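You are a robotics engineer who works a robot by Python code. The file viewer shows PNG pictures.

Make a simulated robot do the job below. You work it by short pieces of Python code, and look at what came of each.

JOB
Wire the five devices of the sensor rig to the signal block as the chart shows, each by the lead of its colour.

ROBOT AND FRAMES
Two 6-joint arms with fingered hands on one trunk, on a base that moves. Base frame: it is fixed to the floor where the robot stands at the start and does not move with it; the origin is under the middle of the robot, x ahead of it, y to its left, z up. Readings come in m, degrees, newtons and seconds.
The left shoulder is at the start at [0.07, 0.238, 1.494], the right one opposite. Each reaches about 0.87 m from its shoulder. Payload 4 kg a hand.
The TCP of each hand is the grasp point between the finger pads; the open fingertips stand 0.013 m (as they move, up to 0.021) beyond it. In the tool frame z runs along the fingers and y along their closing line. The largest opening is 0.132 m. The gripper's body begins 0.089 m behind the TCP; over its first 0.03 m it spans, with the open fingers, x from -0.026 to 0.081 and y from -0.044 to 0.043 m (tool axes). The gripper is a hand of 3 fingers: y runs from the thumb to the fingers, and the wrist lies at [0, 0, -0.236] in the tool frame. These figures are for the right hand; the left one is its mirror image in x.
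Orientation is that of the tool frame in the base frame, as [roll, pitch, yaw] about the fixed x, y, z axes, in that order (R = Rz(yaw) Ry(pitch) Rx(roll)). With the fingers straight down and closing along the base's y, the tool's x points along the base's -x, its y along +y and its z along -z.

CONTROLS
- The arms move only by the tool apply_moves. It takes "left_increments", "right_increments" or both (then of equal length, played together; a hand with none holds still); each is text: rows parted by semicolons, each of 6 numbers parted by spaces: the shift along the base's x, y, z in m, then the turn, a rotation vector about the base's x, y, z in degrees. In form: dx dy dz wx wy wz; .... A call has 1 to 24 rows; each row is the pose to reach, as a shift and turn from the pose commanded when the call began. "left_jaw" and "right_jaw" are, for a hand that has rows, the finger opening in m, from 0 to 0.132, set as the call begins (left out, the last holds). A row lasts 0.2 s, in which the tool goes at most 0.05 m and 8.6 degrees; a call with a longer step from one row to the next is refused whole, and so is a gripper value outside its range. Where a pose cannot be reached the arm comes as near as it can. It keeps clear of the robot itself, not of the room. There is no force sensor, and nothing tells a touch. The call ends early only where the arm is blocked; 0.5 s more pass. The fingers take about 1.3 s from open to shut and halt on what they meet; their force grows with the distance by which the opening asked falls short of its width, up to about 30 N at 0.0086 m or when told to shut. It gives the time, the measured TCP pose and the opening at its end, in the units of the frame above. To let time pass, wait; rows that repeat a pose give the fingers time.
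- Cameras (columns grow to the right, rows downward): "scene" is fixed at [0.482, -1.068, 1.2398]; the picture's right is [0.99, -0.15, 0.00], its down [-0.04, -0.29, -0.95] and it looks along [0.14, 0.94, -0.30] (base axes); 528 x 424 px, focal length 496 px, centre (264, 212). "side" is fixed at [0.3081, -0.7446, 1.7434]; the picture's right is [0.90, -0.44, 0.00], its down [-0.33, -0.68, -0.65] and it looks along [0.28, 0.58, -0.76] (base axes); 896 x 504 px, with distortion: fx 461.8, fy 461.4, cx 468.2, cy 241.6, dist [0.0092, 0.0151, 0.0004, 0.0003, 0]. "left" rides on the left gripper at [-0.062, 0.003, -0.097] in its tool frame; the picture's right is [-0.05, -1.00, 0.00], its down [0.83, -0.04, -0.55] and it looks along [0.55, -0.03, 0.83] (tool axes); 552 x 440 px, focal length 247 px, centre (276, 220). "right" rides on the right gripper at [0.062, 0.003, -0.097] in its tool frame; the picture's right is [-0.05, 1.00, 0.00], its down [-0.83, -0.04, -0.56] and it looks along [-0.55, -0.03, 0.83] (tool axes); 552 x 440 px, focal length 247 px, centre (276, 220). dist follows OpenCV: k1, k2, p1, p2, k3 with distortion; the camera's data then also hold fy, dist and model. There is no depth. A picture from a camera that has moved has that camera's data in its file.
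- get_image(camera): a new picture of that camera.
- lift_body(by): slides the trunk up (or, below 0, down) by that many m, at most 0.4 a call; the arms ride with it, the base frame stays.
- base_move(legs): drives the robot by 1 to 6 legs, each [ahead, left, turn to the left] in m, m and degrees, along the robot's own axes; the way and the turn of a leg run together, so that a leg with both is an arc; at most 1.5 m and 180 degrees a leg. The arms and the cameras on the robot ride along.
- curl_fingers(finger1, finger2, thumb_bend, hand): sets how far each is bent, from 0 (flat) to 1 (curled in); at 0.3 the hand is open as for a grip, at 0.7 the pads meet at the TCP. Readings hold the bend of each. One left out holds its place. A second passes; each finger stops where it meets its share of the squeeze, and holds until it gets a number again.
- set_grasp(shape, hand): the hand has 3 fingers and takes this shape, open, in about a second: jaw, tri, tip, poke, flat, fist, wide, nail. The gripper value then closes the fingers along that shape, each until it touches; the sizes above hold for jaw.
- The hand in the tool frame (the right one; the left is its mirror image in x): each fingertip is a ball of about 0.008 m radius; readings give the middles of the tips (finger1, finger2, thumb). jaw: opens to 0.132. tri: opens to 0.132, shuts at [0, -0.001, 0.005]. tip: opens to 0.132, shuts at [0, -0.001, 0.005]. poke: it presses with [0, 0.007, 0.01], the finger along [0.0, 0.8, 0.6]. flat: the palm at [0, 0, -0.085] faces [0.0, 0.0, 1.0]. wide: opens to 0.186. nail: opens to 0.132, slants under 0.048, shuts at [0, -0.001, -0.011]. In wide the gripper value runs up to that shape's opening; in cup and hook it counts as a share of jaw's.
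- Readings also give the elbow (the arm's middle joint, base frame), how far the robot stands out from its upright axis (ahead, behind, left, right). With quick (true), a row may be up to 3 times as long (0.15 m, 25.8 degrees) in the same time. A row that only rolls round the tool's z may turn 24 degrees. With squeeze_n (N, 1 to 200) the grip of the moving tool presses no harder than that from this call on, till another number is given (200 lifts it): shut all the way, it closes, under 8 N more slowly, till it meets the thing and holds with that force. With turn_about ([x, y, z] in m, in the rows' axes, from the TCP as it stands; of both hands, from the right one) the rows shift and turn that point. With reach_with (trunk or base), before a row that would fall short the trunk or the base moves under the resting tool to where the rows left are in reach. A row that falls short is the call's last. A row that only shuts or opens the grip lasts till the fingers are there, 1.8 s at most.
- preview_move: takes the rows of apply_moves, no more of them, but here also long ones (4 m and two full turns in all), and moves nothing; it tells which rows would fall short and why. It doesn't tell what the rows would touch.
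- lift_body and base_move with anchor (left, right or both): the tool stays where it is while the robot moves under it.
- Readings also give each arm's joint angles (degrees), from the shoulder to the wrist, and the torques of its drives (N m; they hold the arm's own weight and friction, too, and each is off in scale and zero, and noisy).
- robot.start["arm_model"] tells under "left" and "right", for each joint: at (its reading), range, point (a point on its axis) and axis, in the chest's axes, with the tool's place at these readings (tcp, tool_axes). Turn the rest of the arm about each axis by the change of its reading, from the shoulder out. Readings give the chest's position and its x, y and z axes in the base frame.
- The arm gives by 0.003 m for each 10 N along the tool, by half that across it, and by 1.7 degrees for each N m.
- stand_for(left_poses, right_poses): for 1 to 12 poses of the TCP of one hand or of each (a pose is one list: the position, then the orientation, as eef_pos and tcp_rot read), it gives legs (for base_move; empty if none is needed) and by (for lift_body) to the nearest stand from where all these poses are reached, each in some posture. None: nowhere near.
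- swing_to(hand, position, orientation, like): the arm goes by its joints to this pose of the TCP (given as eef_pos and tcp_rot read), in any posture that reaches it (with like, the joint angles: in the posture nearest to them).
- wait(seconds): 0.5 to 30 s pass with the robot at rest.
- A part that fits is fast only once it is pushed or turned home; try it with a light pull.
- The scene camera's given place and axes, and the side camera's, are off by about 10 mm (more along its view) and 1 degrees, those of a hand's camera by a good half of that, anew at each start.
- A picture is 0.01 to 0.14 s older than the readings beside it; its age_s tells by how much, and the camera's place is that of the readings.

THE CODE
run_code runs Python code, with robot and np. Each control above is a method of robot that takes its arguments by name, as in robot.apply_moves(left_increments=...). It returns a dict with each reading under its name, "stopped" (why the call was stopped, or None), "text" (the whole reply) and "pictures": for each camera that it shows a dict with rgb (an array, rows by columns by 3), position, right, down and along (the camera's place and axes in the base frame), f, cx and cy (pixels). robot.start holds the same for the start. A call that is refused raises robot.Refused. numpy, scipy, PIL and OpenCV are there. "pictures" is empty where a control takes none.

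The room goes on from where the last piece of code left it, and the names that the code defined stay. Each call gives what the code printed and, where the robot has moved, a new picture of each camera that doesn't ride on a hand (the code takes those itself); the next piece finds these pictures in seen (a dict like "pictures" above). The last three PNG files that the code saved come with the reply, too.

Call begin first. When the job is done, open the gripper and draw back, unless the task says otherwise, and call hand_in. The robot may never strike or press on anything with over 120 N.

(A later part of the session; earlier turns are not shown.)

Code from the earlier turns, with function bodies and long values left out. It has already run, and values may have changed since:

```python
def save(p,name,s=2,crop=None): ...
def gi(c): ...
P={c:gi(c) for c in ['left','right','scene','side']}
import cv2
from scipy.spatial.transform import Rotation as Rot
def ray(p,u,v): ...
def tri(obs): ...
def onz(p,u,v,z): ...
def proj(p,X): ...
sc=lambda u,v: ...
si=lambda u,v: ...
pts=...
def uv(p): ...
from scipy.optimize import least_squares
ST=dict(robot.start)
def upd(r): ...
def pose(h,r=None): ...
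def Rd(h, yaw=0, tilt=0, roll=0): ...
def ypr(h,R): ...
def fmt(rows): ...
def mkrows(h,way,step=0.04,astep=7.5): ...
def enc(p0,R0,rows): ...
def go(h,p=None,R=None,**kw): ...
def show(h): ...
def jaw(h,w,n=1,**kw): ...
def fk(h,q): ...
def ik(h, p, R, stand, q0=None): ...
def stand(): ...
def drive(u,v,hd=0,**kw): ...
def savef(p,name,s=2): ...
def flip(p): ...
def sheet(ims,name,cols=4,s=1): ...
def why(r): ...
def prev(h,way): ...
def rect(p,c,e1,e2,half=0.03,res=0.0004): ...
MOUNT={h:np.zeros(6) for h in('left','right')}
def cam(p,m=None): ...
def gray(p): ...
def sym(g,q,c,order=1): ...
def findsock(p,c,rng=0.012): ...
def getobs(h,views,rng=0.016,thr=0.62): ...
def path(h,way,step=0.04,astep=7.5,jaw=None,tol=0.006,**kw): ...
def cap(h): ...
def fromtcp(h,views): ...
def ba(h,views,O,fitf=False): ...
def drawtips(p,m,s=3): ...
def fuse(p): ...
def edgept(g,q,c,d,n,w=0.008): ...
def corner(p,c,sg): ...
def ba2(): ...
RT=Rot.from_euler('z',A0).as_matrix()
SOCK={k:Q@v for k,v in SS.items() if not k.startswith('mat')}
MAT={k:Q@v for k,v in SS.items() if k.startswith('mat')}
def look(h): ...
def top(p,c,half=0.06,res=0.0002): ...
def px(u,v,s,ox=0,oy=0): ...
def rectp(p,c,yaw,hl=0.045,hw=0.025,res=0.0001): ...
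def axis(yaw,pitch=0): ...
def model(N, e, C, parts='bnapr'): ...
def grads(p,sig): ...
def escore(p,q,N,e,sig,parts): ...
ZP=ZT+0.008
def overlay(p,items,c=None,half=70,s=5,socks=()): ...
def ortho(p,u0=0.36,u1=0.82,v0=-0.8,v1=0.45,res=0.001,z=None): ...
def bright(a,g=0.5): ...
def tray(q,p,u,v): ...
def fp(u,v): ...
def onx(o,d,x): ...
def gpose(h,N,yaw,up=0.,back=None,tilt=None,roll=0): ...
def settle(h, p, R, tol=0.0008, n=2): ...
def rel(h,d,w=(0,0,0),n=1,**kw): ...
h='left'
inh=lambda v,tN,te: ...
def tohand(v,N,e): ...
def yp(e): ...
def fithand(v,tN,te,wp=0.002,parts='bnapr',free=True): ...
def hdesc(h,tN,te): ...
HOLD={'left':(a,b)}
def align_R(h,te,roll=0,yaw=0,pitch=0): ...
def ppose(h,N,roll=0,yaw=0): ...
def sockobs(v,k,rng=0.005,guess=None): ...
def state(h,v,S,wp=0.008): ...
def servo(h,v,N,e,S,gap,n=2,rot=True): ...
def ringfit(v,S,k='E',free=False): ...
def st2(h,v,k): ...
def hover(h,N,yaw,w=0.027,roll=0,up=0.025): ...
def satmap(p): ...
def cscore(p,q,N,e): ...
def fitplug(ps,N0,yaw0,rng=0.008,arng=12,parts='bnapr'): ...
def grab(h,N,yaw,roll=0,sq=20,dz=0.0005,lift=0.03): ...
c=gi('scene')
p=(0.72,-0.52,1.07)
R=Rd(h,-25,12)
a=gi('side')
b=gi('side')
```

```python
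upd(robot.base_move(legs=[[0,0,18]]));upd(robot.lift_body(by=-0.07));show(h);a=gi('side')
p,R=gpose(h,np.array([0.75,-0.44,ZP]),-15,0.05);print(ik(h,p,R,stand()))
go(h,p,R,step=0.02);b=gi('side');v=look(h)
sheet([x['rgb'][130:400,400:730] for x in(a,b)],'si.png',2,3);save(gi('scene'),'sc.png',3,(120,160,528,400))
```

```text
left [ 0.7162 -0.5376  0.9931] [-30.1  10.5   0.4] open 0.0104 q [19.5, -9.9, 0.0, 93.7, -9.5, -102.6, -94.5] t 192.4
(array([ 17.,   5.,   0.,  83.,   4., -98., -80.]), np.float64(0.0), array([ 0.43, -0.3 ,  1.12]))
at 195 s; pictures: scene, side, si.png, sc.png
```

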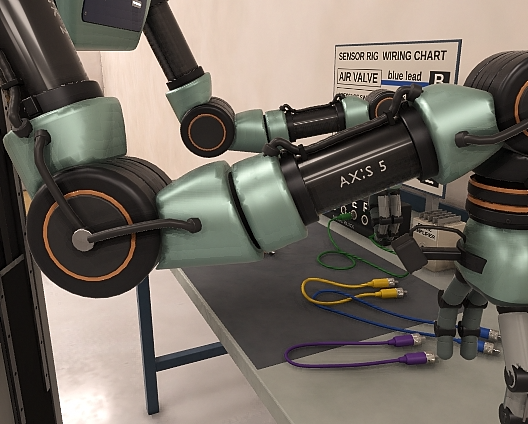

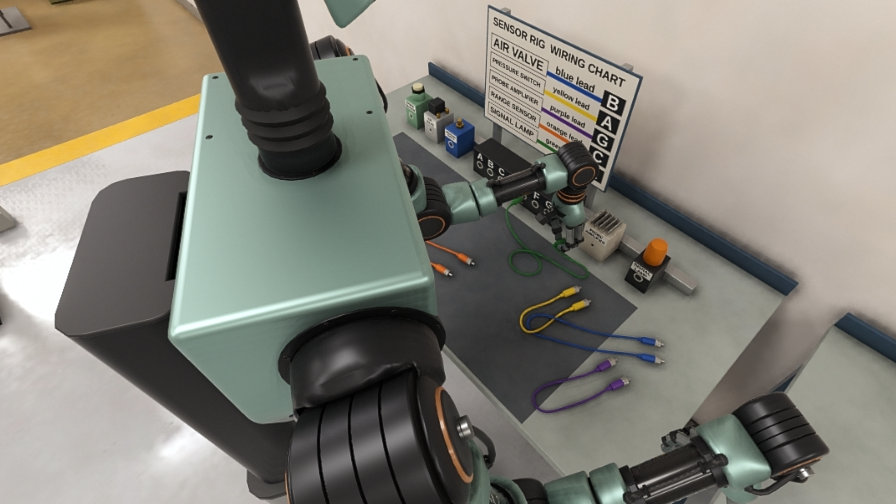

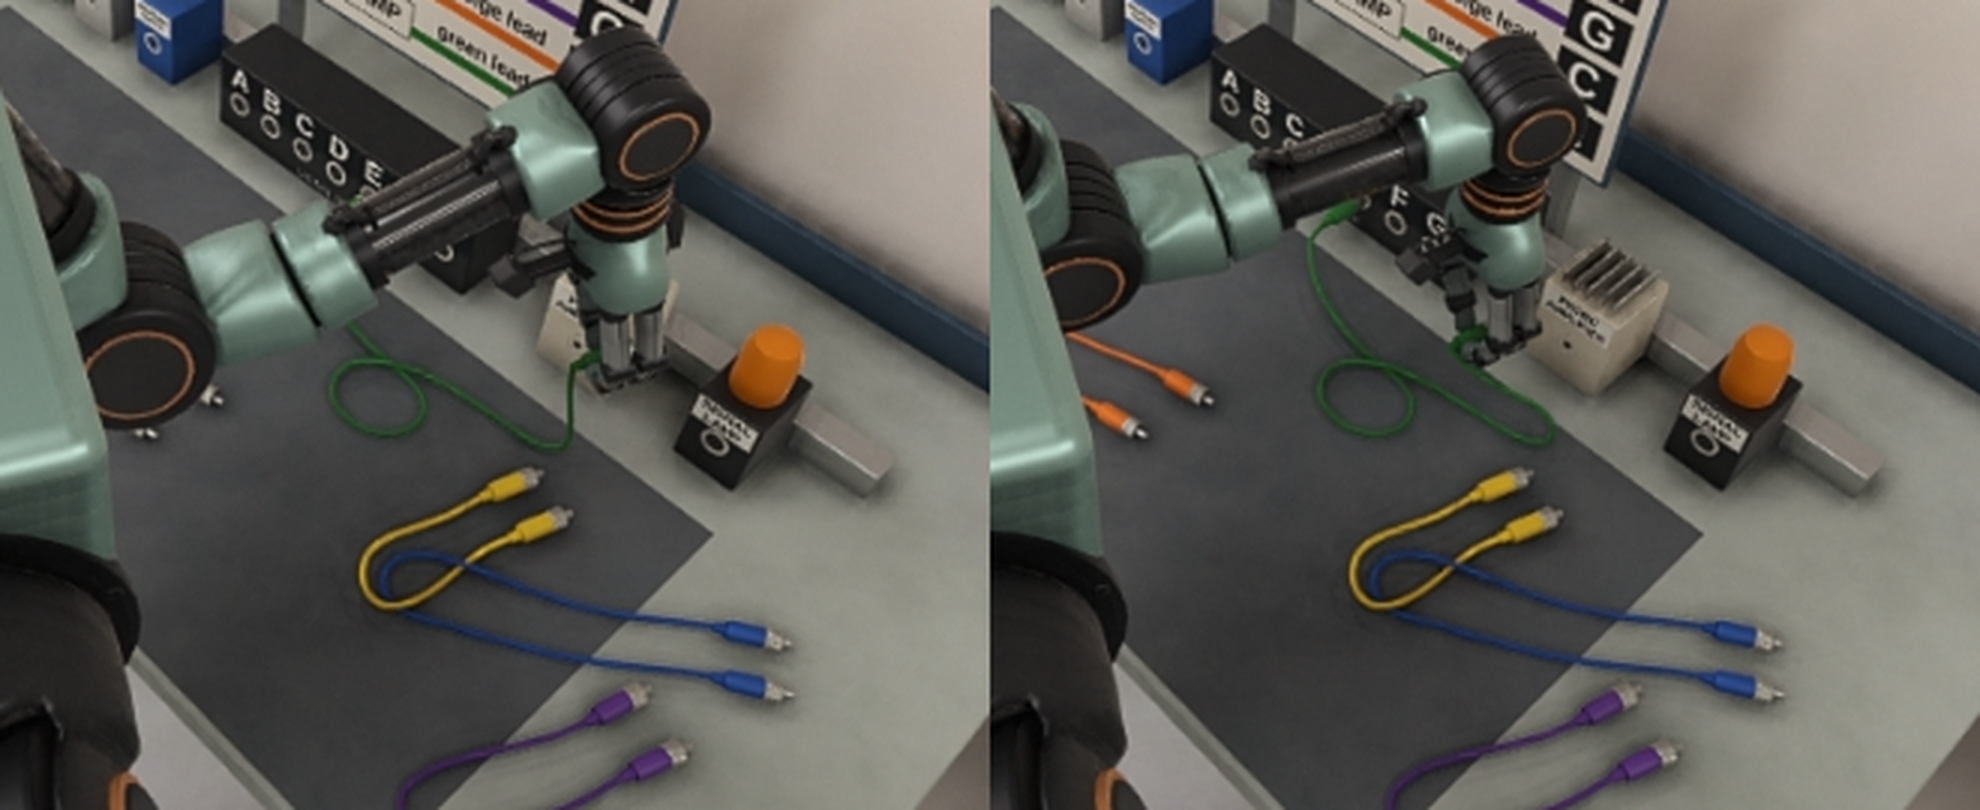

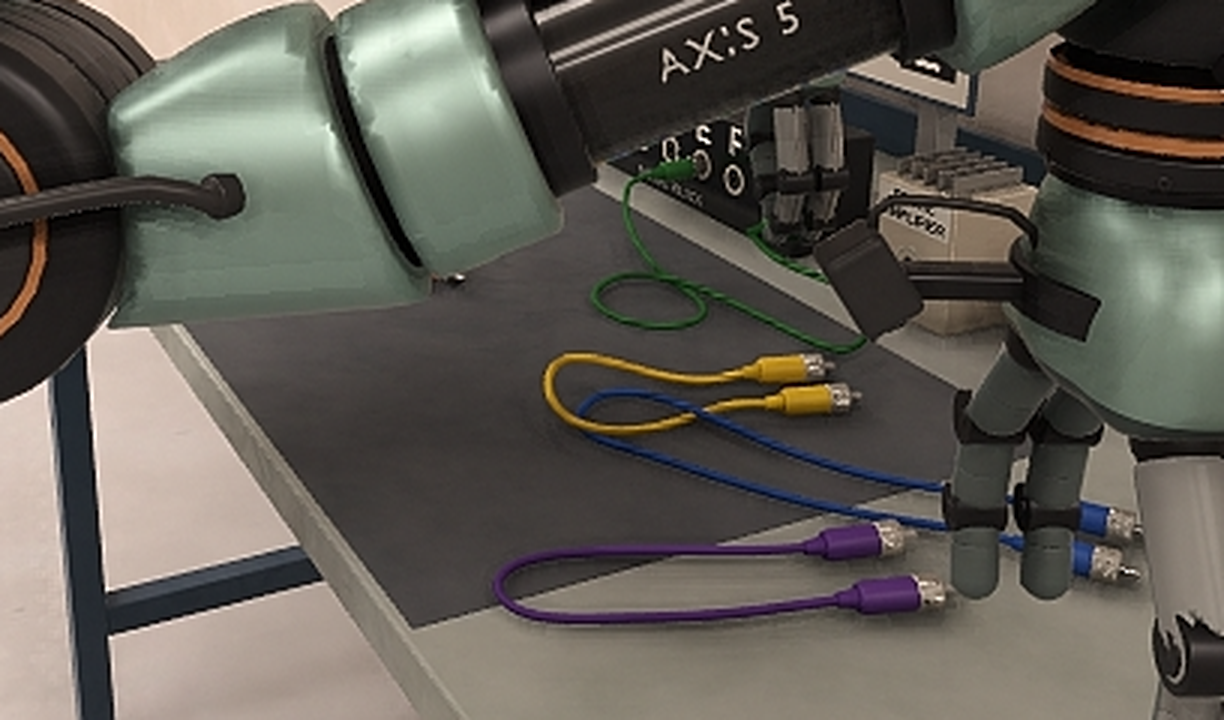

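```python
FIX={}
def totab(p,c):
    p=dict(p)
    for k in('position','right','down','along'): p[k]=RT.T@np.array(p[k])
    p['h']=c;return p
def projd(p,X):
    q=np.array(X)-p['position'];z=q@p['along'];x=(q@p['right'])/z;y=(q@p['down'])/z
    if 'dist' in p:
        k=p['dist'];r=x*x+y*y;f=1+k[0]*r+k[1]*r*r;x,y=x*f+2*k[2]*x*y+k[3]*(r+2*x*x),y*f+k[2]*(r+2*y*y)+2*k[3]*x*y
    return np.stack([p['cx']+p['f']*x,p['cy']+p.get('fy',p['f'])*y],-1)
K3={k:SOCK[k] for k in['range','valve','press','A','B','C','E','G','amp','lamp']};K3['matFL']=MAT['matleft'];K3['matFR']=MAT['matright'];K3['b2']=np.array([0.677,-0.7653,0.8572])
for c,fn,i in(('scene',sc,0),('side',si,1)):
    p=totab(P[c],c)
    s=least_squares(lambda x:np.r_[np.ravel([projd(cam(p,x),X)-fn(*pts[k][i])[1:] for k,X in K3.items()])/0.4,x[:3]/.012,x[3:]/.02],np.zeros(6));FIX[c]=s.x;print(c,s.x,np.abs(s.fun[:-6]).max()*.4)
def fixed(c): return cam(totab(gi(c),c),FIX[c])
def ortho(p,u0=0.34,u1=0.82,v0=-0.85,v1=0.45,res=0.001,z=None):
    q=cam(p) if p['h'] in MOUNT else p
    U,Vv=np.meshgrid(np.arange(u1,u0,-res),np.arange(v1,v0,-res),indexing='ij');X=np.stack([U,Vv,0*U+(z or ZP)],-1)
    m=projd(q,X).astype(np.float32);m[(X-q['position'])@q['along']<0.02]=-99
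    im=cv2.remap(p['rgb'],m[...,0]-.5,m[...,1]-.5,cv2.INTER_CUBIC)
    st=0.05 if res<0.0009 else 0.1
    for u in np.arange(np.ceil(u0/st)*st,u1,st):
        for v in np.arange(np.ceil(v0/st)*st,v1,st): cv2.drawMarker(im,(int((v1-v)/res),int((u1-u)/res)),(255,255,255),cv2.MARKER_CROSS,7,1)
        cv2.putText(im,'%.2f'%u,(0,int((u1-u)/res)),0,0.45,(0,255,255),1)
    for v in np.arange(np.ceil(v0/st)*st,v1,st): cv2.putText(im,'%.2f'%v,(int((v1-v)/res)-18,im.shape[0]-4),0,0.45,(0,255,255),1)
    return im
p,R=gpose(h,np.array([0.74,-0.37,ZP]),25,0.035);print(ik(h,p,R,stand()))
go(h,p,R,step=0.02);v=look(h)
save(ortho(fixed('side'),0.45,0.82,-0.65,-0.15,0.0005),'si.png',1);save(flip(v),'l.png',2)
```

```text
scene [-0.0094  0.0002 -0.0067 -0.0022 -0.0057  0.0083] 1.397813956840082
side [ 0.0051 -0.0026 -0.0024 -0.0061  0.0006 -0.0069] 0.5904998749730339
(array([ 12.,  11.,   0.,  86.,   9., -97., -40.]), np.float64(0.0), array([ 0.42, -0.25,  1.12]))
at 197 s; pictures: scene, side, si.png, l.png
```

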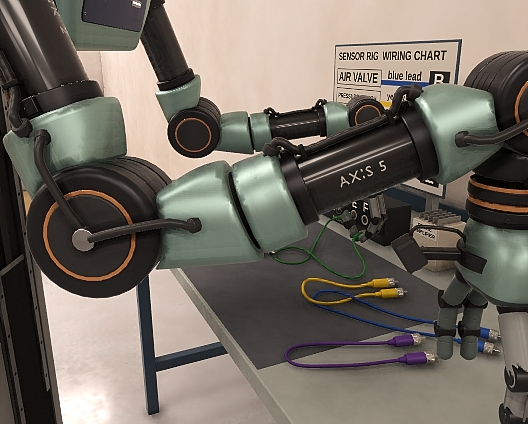

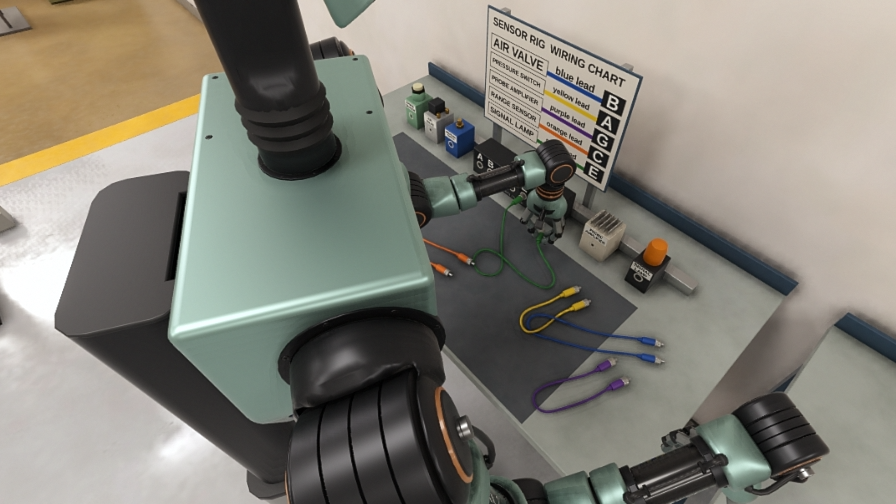

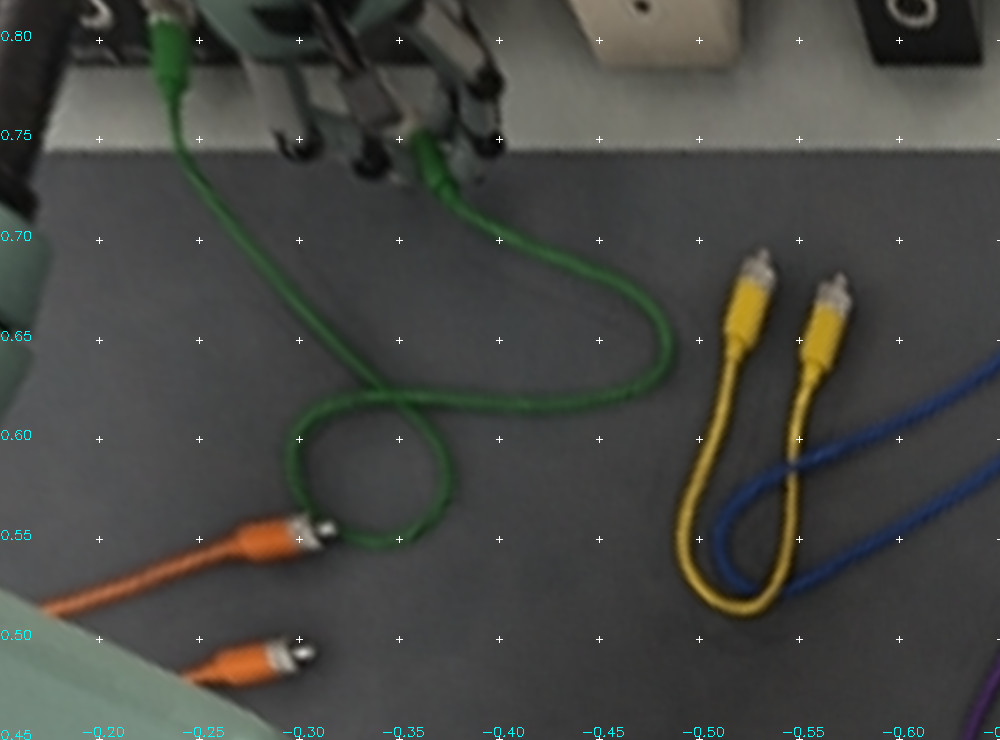

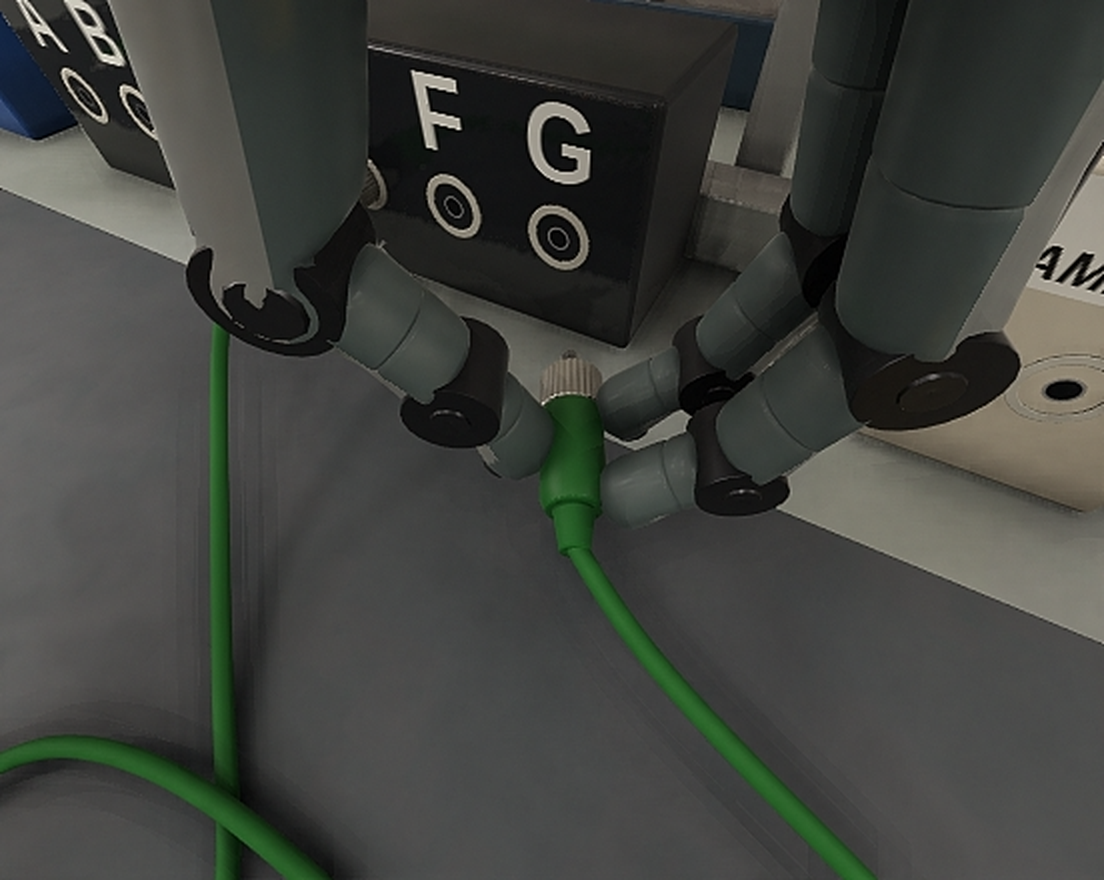

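```python
def putdown(h,N,yaw,w=0.027):
    p,R=gpose(h,np.array([N[0],N[1],ZP]),yaw,0.02);go(h,p,R,step=0.02)
    v=look(h);p,R=gpose(h,np.array([N[0],N[1],ZP]),yaw,0.0012);rel(h,p-v['tp'],n=5);upd(robot.wait(seconds=1))
    jaw(h,w,n=3);upd(robot.wait(seconds=1));rel(h,(0,0,0.04),n=5)
putdown(h,(0.745,-0.395),20)
go(h,(0.66,-0.39,0.97),Rd(h,0,5),jaw=0.10);upd(robot.wait(seconds=2));v=look(h)
save(flip(v),'l.png',2)
drive(0.13,-0.30,0);show('left');show('right')
save(ortho(fixed('side'),0.34,0.82,-0.85,0.1,0.0006),'si.png',1)
```

```text
stand [ 0.0976 -0.3064  0.0578  1.4171]
left [ 0.5324 -0.0214  0.9692] [26.   5.1  0.6] open 0.0984 q [3.0, 9.1, 0.0, 111.6, 6.8, -110.2, -61.5] t 211.1
right [ 0.582  -0.5752  0.9715] [ 0.1 -0.2 -0.1] open 0.1001 q [14.9, 5.8, 0.0, 97.4, 6.0, -112.3, -89.3] t 211.1
at 211 s; pictures: scene, side, l.png, si.png
```

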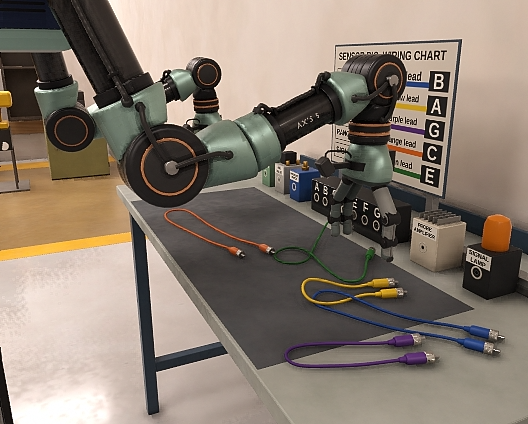

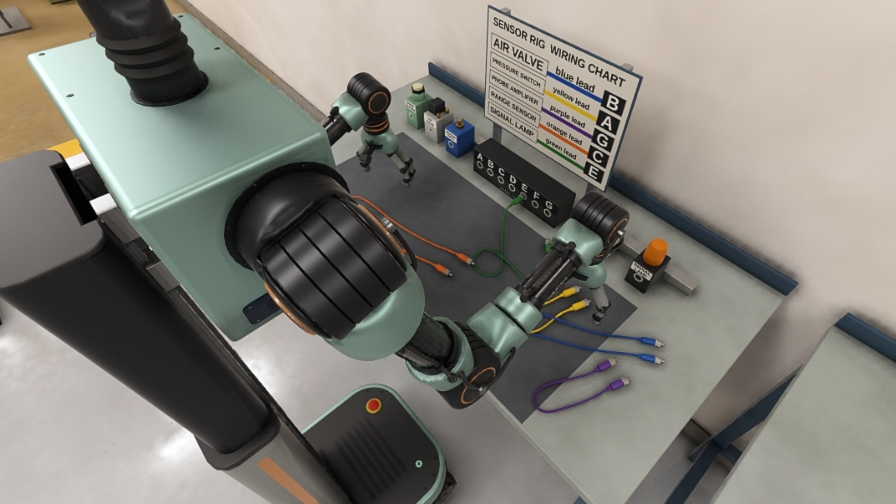

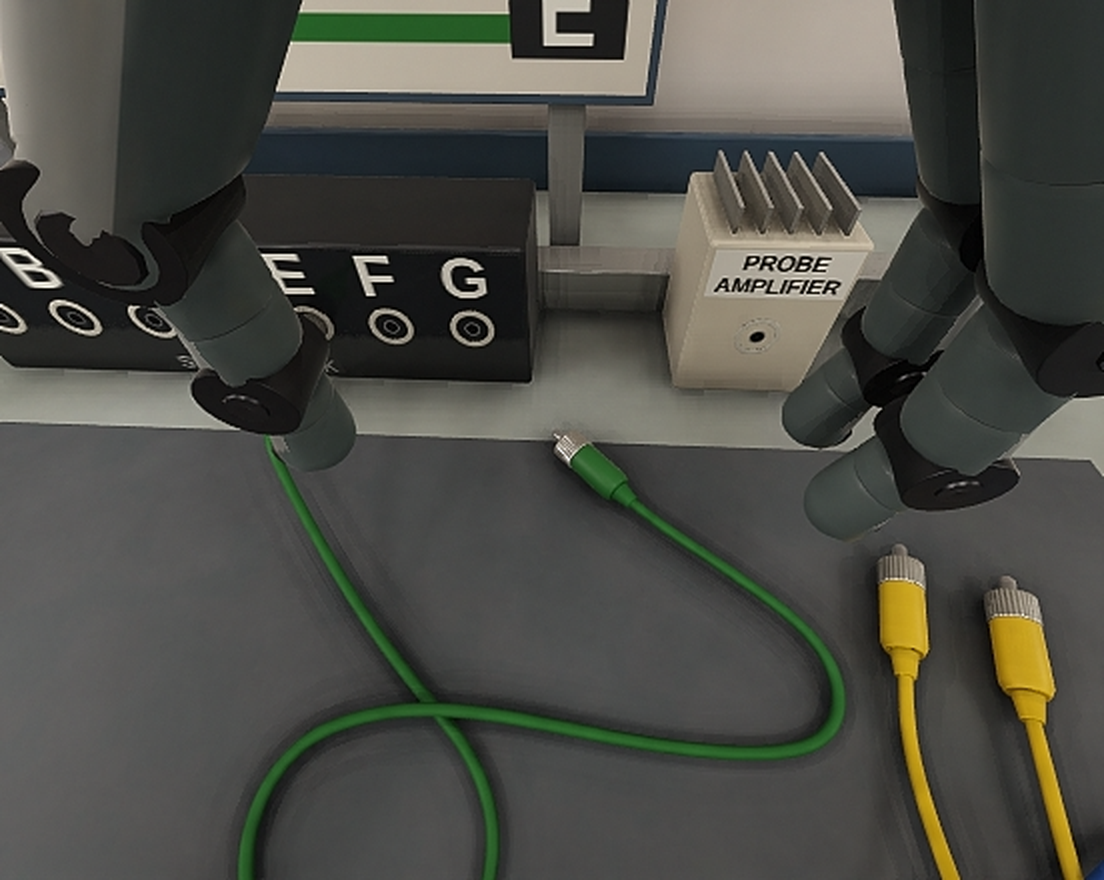

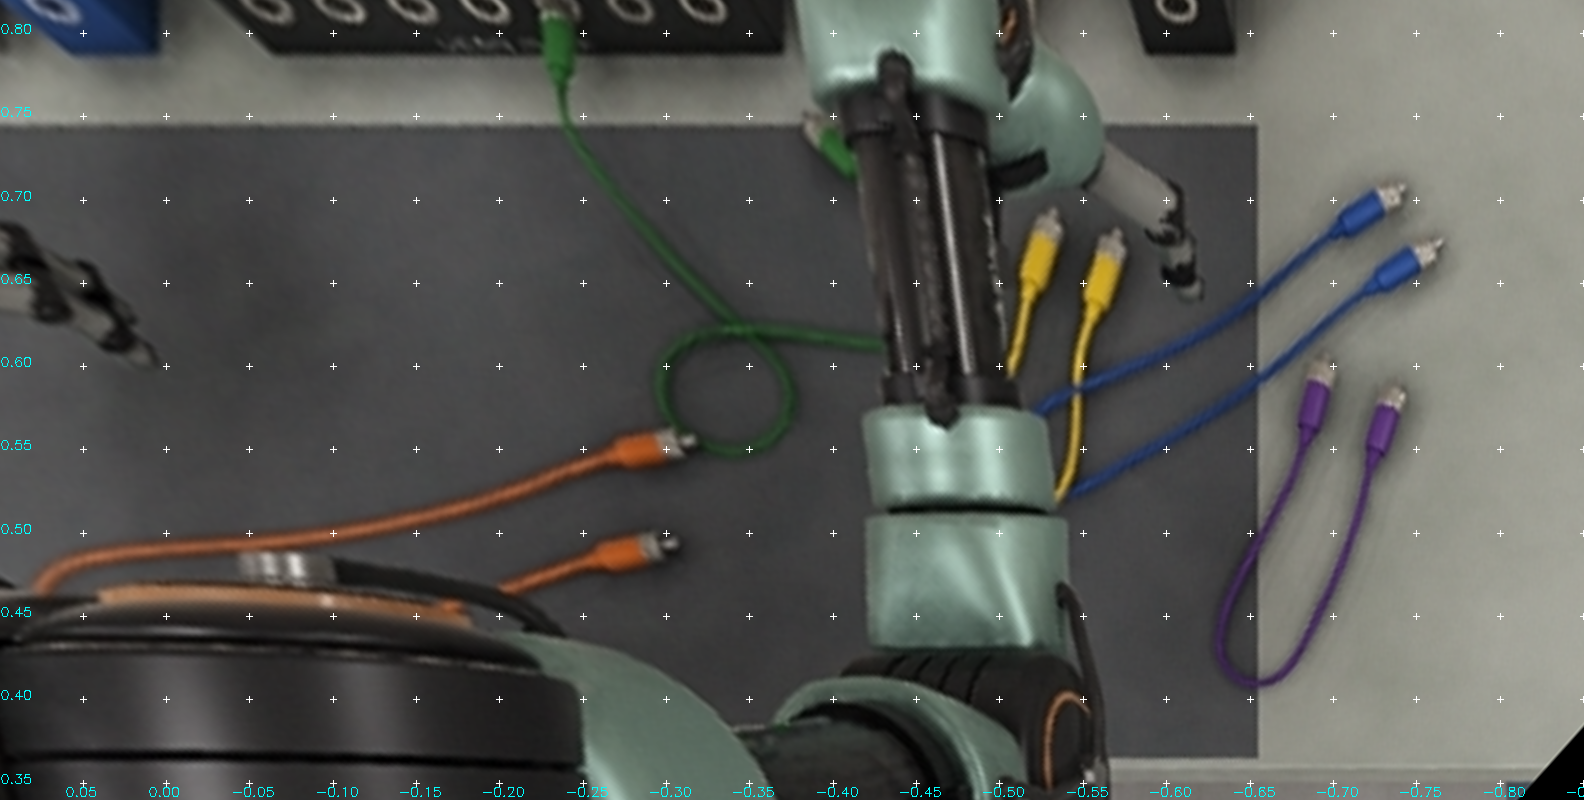

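```python
def drive(u,v,hd=0,turn_first=True,**kw):
    s=stand();legs=[];dh=hd-s[2]
    if abs(dh)<0.7: dh=0
    a=np.radians(s[2]+(dh if turn_first else 0));d=np.array([u-s[0],v-s[1]])
    if dh and turn_first: legs.append([0,0,float(dh)])
    if np.linalg.norm(d)>0.008: legs.append([float(d[0]*np.cos(a)+d[1]*np.sin(a)),float(-d[0]*np.sin(a)+d[1]*np.cos(a)),0])
    if dh and not turn_first: legs.append([0,0,float(dh)])
    if legs: r=upd(robot.base_move(legs=legs,**kw))
    print('stand',np.array(stand()))
def park(h,z=None):
    s=stand();Rz=Rot.from_euler('z',s[2],degrees=True).as_matrix()
    p=np.array([s[0],s[1],0])+Rz@np.array([0.49,0.27 if h=='left' else -0.27,z or s[3]-0.445])
    c=pose(h)[0];return path(h,[(np.r_[c[:2],max(c[2],p[2]-0.03)],None),(p,Rd(h,s[2],3))])
park('left')
st=(0.08,-0.44,-14,1.417)
for p,y in(((0.55,-0.283,0.865),-80),((0.54,-0.24,0.94),-80),((0.6,-0.25,0.97),-30)): print(ik('left',p,Rd('left',y,3),st))
drive(0.08,-0.44,-14,False)
h='left';go(h,(0.535,-0.25,0.93),Rd(h,-78,3));G1=look(h);show(h)
o1=fitplug([G1],np.array([0.553,-0.308]),-82,0.012);o2=fitplug([G1],np.array([0.492,-0.298]),-80,0.012);print(o1,o2)
save(overlay(G1,[(g[0],axis(g[1])) for g in(o1,o2)],half=130,s=4),'l.png',1)
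```

```text
(array([  -0.,    7.,    0.,   96.,   10.,  -95., -155.]), np.float64(0.0), array([ 0.24, -0.19,  1.1 ]))
(array([  -3.,   19.,    0.,  110.,   22., -105., -149.]), np.float64(0.0), array([ 0.24, -0.13,  1.11]))
(array([   9.,   16.,    0.,  103.,   17., -109., -102.]), np.float64(0.0), array([ 0.3 , -0.16,  1.12]))
stand [  0.0761  -0.4424 -14.4422   1.4162]
left [ 0.5359 -0.2504  0.9309] [-77.6   3.2   0.1] open 0.0984 q [-4.4, 18.3, 0.0, 110.9, 21.6, -103.5, -145.9] t 218.2
(array([ 0.5553, -0.3089,  0.8574]), np.float64(-79.33178836406249), np.float64(0.7268548646129026)) (array([ 0.4936, -0.2976,  0.8574]), np.float64(-78.79197034284486), np.float64(0.6990102836982167))
at 218 s; pictures: scene, side, l.png
```

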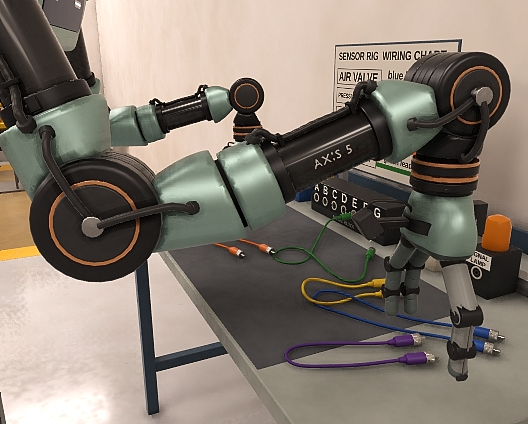

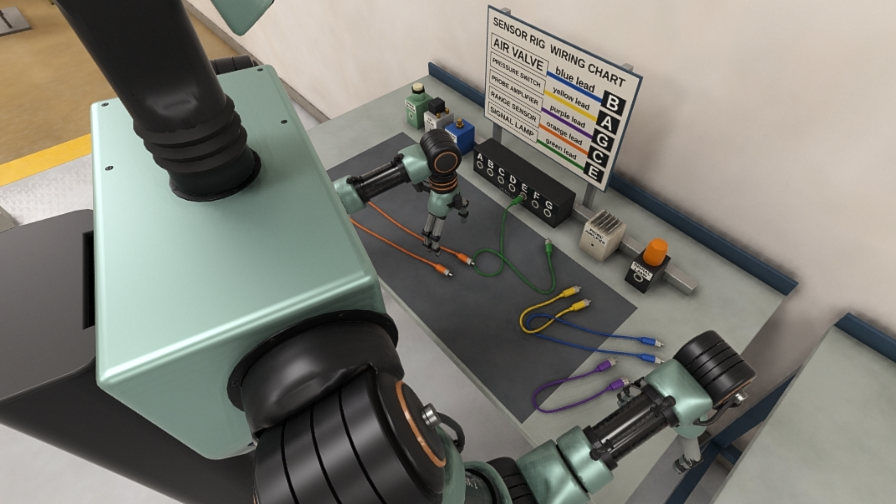

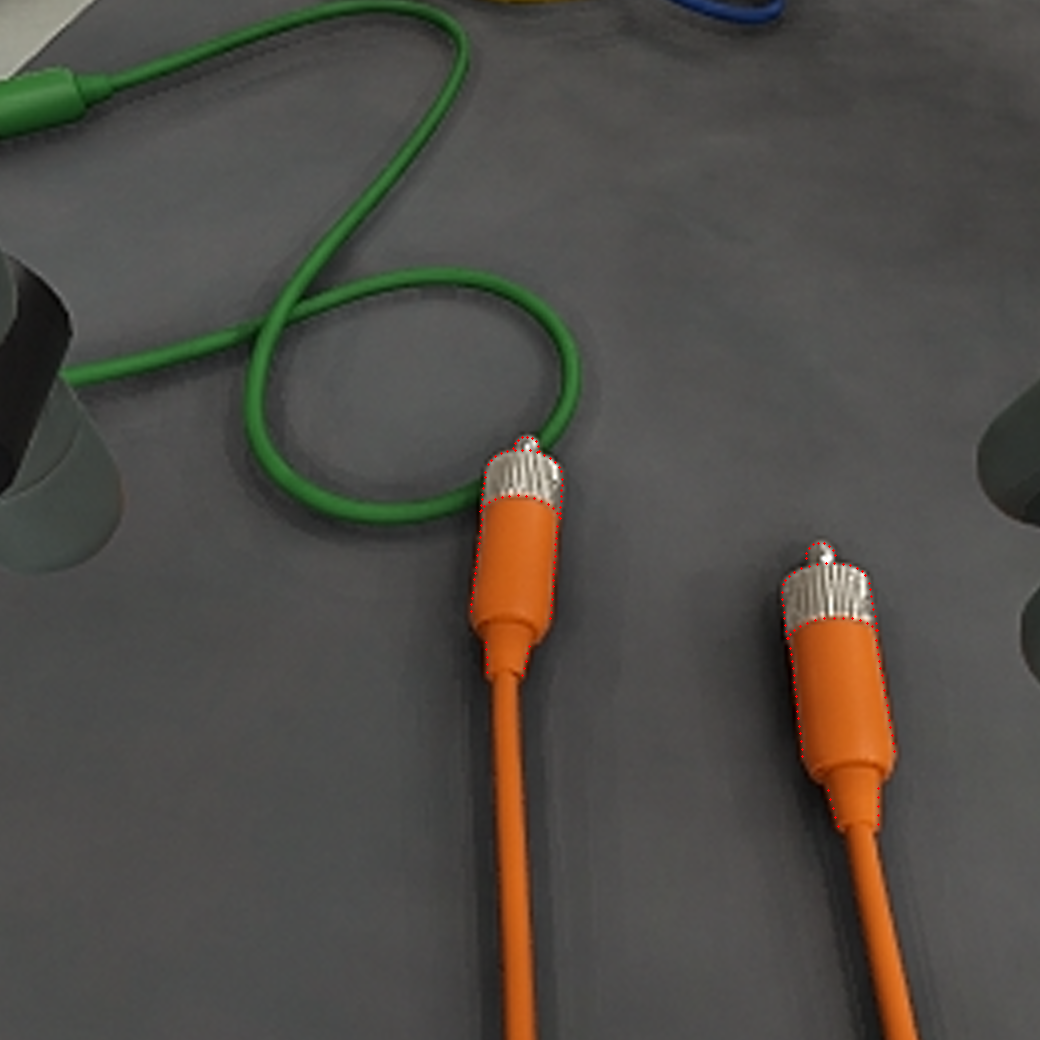

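```python
BACK=0.023
r=hover(h,o1[0],o1[1],w=0.026)
if r and r[2]>0.3: v=grab(h,r[0],r[1])
```

```text
hover fit [ 0.555  -0.3089  0.8574] -79.7 0.72
low fit [ 0.5545 -0.3095  0.8574] -79.6 0.69 [9.15, 1.38, -0.37, 5.54, -0.05, 0.34, -0.31]
down err [ 0.1 -0.1  1.1] plug (array([22. ,  0.7, -8.5]), array([ 0.3, -2.8])) 0.67 [8.75, 1.96, -0.63, 4.52, -0.23, 0.53, -0.3]
shut (array([22.5,  1.4, -8.4]), array([ 5.5, -2. ])) 0.52 0.0123 [[-0.0119, 0.0153, 0.0053], [0.0124, 0.0128, 0.0043], [-0.0002, -0.0114, 0.0032]]
lifted (array([22.4,  1.7, -8.6]), array([ 5.7, -1.9])) 0.48 0.0122 [[-0.0119, 0.0153, 0.0053], [0.0124, 0.0128, 0.0043], [-0.0002, -0.0114, 0.0032]]
at 226 s; pictures: scene, side, g.png
```

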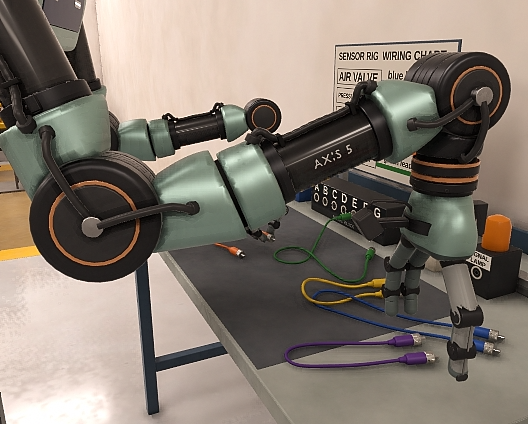

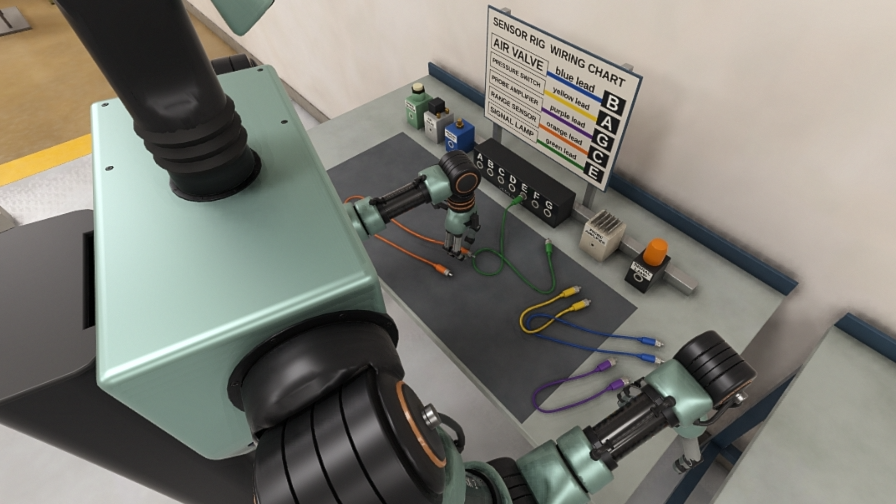

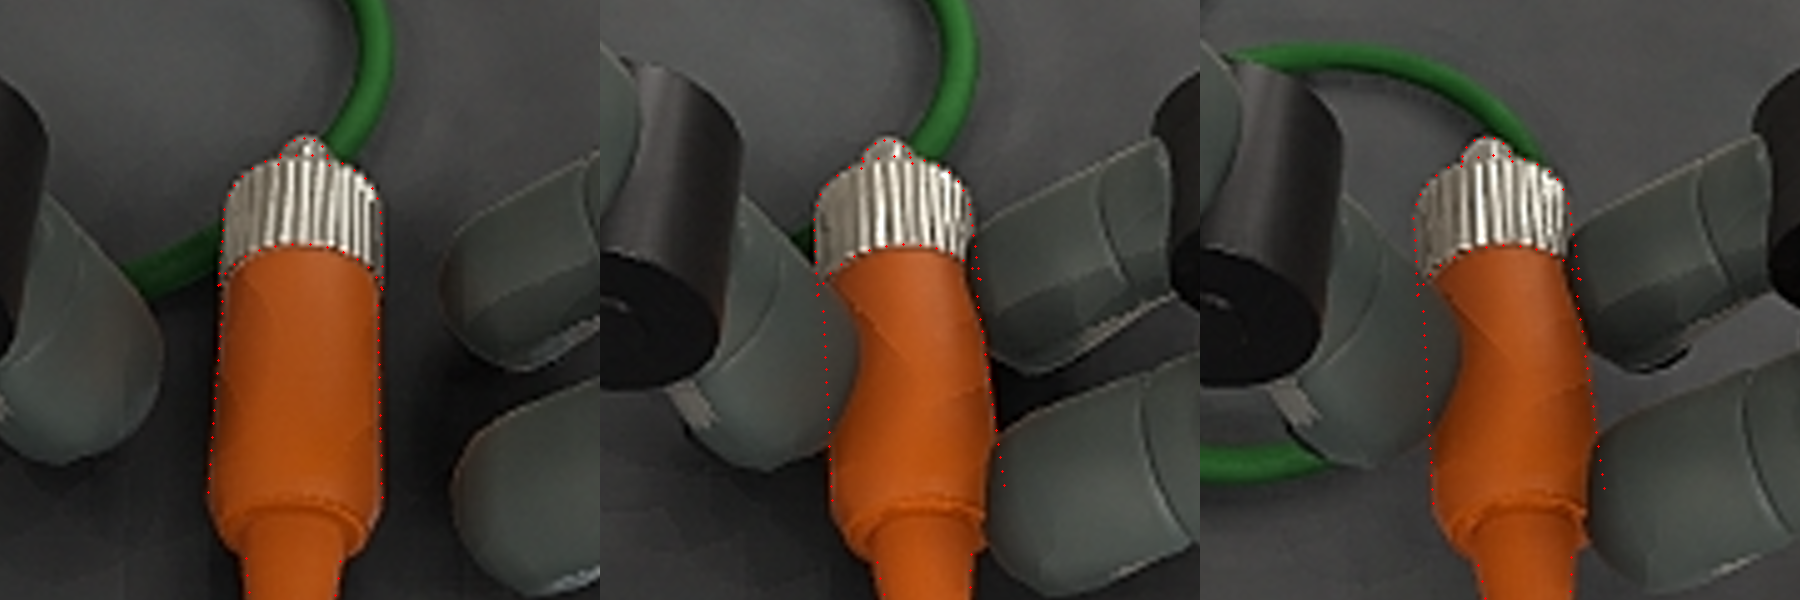

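```python
go(h,(0.66,-0.22,0.95),Rd(h,-40,3),step=0.025)
drive(0.19,-0.46,0,anchor='left');show(h)
go(h,(0.71,-0.21,0.94),Rd(h,-15,3),step=0.025)
drive(0.19,-0.02,0)
p,R=ppose(h,SOCK['range']-[0.04,0,0]);go(h,p,R,step=0.02);v=look(h)
S,s=sockobs(v,'range');print((S-SOCK['range'])*1e3,s);N,e=state(h,v,S)
save(flip(v),'l.png',2)
```

```text
stand [ 0.1924 -0.4551 -0.1422  1.4167]
left [ 0.6594 -0.2192  0.9507] [-39.7   2.8   0.1] open 0.0116 q [9.2, 2.3, 0.0, 101.3, 4.2, -108.2, -128.5] t 233.6
stand [ 0.1873 -0.0234 -0.4422  1.4173]
[ 0.3931 -0.19    0.    ] 0.965867349204997
  hand (array([22.2,  2.2, -8.9]), array([ 6. , -1.9])) s 0.43 nut-sock mm [-40.1  -1.7   0.1] yaw,pitch [-0.  -0.1] open 0.0116 tq [16.04, 0.93, -0.55, 5.34, 0.1, 0.41, -0.33]
at 240 s; pictures: scene, side, l.png
```

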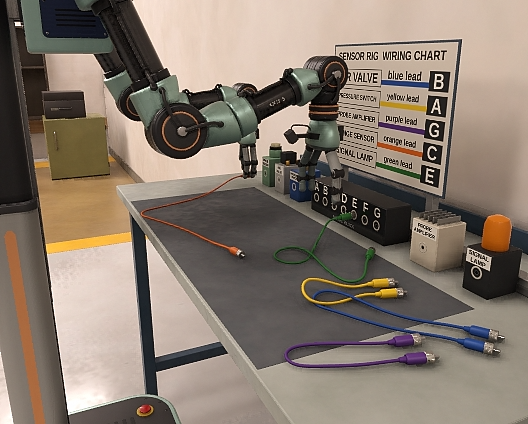

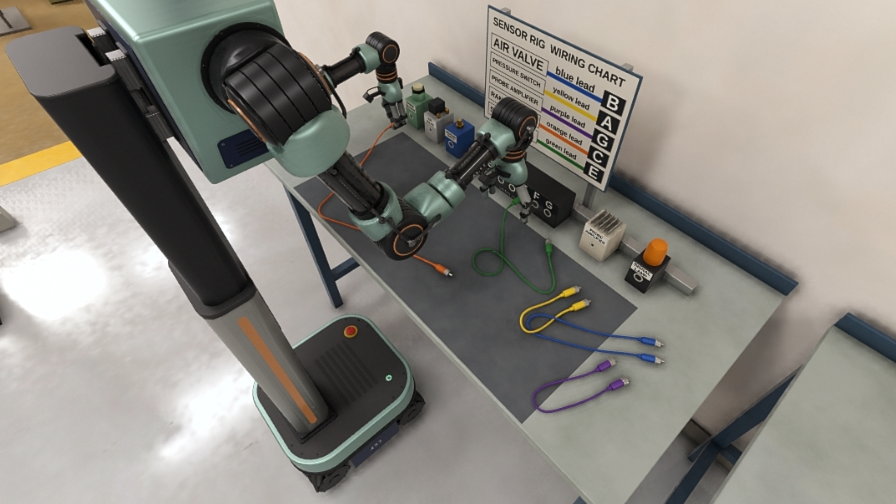

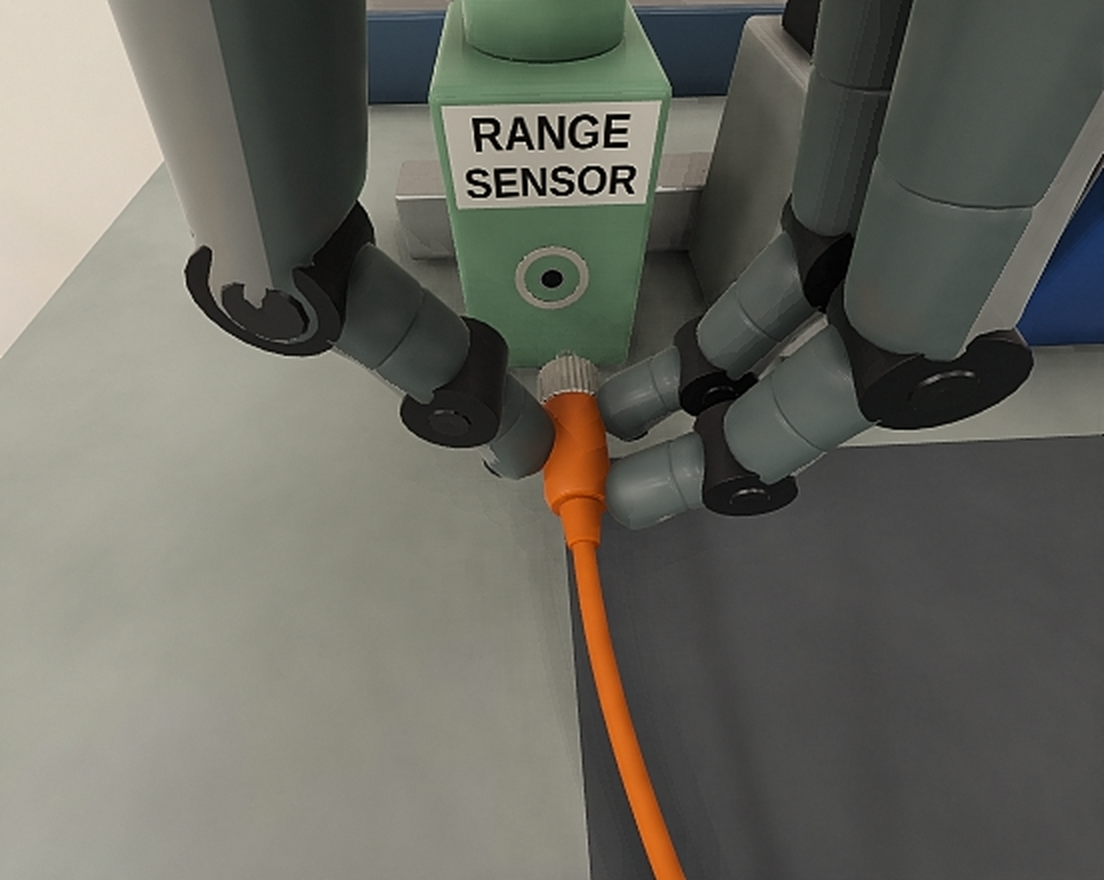

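```python
def meas(h,k,S0=None,parts='bnapr',v=None):
    v=v or look(h);S,s=ringfit(v,SOCK[k] if S0 is None else S0,k)
    a,b,sc_=fithand(v,*HOLD[h],wp=0.008,parts=parts);N,e=inh(v,a,b);tq=ST[h+'_joint torques']
    print(' ring',((S-SOCK[k])*1e3).round(1)[:2],'%.1f'%s,'hand',*hdesc(h,a,b),'%.2f'%sc_,'| nut-sock',((N-S)*1e3).round(1),np.round(yp(e),1),'| open',ST[h+'_opening'],'tq',tq[0],tq[3],tq[4],tq[5])
    return v,N,e,S
def lineup(h,k,v=None):
    v=v or look(h);S,s=sockobs(v,k);assert s>0.75,s
    v,N,e,S=meas(h,k,S,v=v);Z=np.array([0,0,0.0003])
    v=servo(h,v,N,e,S+Z,0.022);v,N,e,S=meas(h,k,S,v=v)
    d=S+Z-N;rel(h,(d[0]-0.0135,d[1]*0.8,d[2]*0.6),n=2);v,N,e,S=meas(h,k,S)
    d=S+Z-N
    if abs(d[1])>0.0007 or abs(d[2])>0.001:
        rel(h,(0.001,d[1]*0.8,d[2]*0.6),n=1);v,N,e,S=meas(h,k,S)
    return v,N,e,S
def wt(h): return ST[h+'_joint torques'][5]
def push(h,k,v,N,e,S,lim=5.2):
    t0=wt(h);os_=[overlay(v,[(N,e)],socks=[S],half=50)];d=S-N;tot=0;g0=d[0];home=False
    for i,st in enumerate([g0-0.005,0.005,0.004,0.003,0.003,0.003,0.003,0.002]):
        rel(h,(st,d[1]*0.6 if i==0 else 0,0),n=3);tot+=st
        v,N,e,S=meas(h,k,S,parts='bnar');gap=(S-N)[0]
        if i==0 or i==2: os_.append(overlay(v,[(N,e)],socks=[S],half=50))
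        if home: break
        if gap<0.0013:
            home=True;rel(h,(0.0015,0,0),n=2);tot+=0.0015;v,N,e,S=meas(h,k,S,parts='bnar');break
        if abs(wt(h)-t0)>lim or (gap>0.007 and abs(wt(h)-t0)>2.2): print('load limit');break
    os_.append(overlay(v,[(N,e)],socks=[S],half=50));over=tot-(g0-(S-N)[0]);print('over',over)
    rel(h,(-over*0.85,0,0),n=4);v,N,e,S=meas(h,k,S,parts='bnar')
    if home:
        z=(wt(h)-t0)*0.0026   # what is left of the push
        rel(h,(-z-0.002,0,0),n=3);v,N,e,S=meas(h,k,S,parts='bnar');os_.append(overlay(v,[(N,e)],socks=[S],half=50))
        home=(S-N)[0]<0.0018;rel(h,(0.002,0,0),n=2);print('unloaded',wt(h)-t0)
    sheet(os_,'g.png',3,1.2);print('HOME' if home else 'NOT HOME');return home
def release(h,w=0.026,d=(-0.006,0,0.04)):
    jaw(h,w,n=2);rel(h,d,n=5)
x=lineup(h,'range',v)
ok=push(h,'range',*x)
```

```text
ring [ 0.1 -0.2] 8.7 hand [22.2  2.2 -8.9] [ 6.  -1.9] 0.43 | nut-sock [-39.8  -1.6   0.1] [-0.  -0.1] | open 0.0116 tq 16.04 5.34 0.1 0.41
 ring [-1.2  0.1] 8.1 hand [22.2  2.3 -8.9] [ 6.2 -1.7] 0.43 | nut-sock [-20.2   1.   -1.3] [0.2 0.1] | open 0.0116 tq 16.11 5.77 -0.05 0.33
 ring [ 0.  -0.3] 6.9 hand [22.2  2.2 -8.8] [ 6.1 -1.6] 0.43 | nut-sock [-14.    0.    0.1] [0.1 0.2] | open 0.0116 tq 17.13 5.71 -0.04 0.39
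 ring [1.2 0.5] 4.2 hand [22.   2.7 -8.8] [ 5.9 -1.6] 0.44 | nut-sock [-7.7  0.2  0.3] [-0.1  0.2] | open 0.0109 tq 19.1 6.07 -0.03 1.17
 ring [0.7 0. ] 3.0 hand [21.4  2.5 -8.8] [ 5.3 -1.7] 0.43 | nut-sock [-5.9  0.4  0.4] [-0.7 -0.2] | open 0.0108 tq 21.78 7.05 -0.11 2.42
 ring [1.  0.5] 1.9 hand [20.7  2.5 -8. ] [ 5.  -0.5] 0.42 | nut-sock [-4.9  0.6 -0.1] [-0.9  0.9] | open 0.0108 tq 24.86 7.93 0.05 3.7
 ring [0.3 0. ] 1.8 hand [20.5  2.6 -8.6] [ 5.4 -1. ] 0.39 | nut-sock [-1.8  0.6 -0.1] [-0.6  0.3] | open 0.011 tq 23.47 7.75 -0.01 3.52
 ring [0.3 0.3] 2.0 hand [19.9  3.1 -8.6] [ 6.3 -1.7] 0.38 | nut-sock [-0.9  1.2 -0.2] [ 0.4 -0.5] | open 0.011 tq 25.89 8.28 0.02 4.3
 ring [0.4 0.3] 1.9 hand [20.   2.1 -8.9] [ 5.5 -2.1] 0.37 | nut-sock [-0.8  0.3 -0.5] [-0.4 -0.9] | open 0.0112 tq 25.85 8.4 0.02 4.84
over 0.012258021645648754
 ring [-0.6 -0.4] 1.7 hand [20.8  2.9 -9.1] [ 6.3 -2.4] 0.37 | nut-sock [-0.6  0.9 -0. ] [ 0.3 -0.3] | open 0.0112 tq 15.23 4.96 -0.12 -0.7
 ring [-0.5 -0.4] 2.0 hand [20.8  2.8 -9.1] [ 6.1 -2.3] 0.37 | nut-sock [-0.5  0.8 -0.1] [ 0.2 -0.2] | open 0.0112 tq 16.32 4.63 0.05 -0.42
unloaded 0.6900000000000001
HOME
at 255 s; pictures: scene, side, g.png
```

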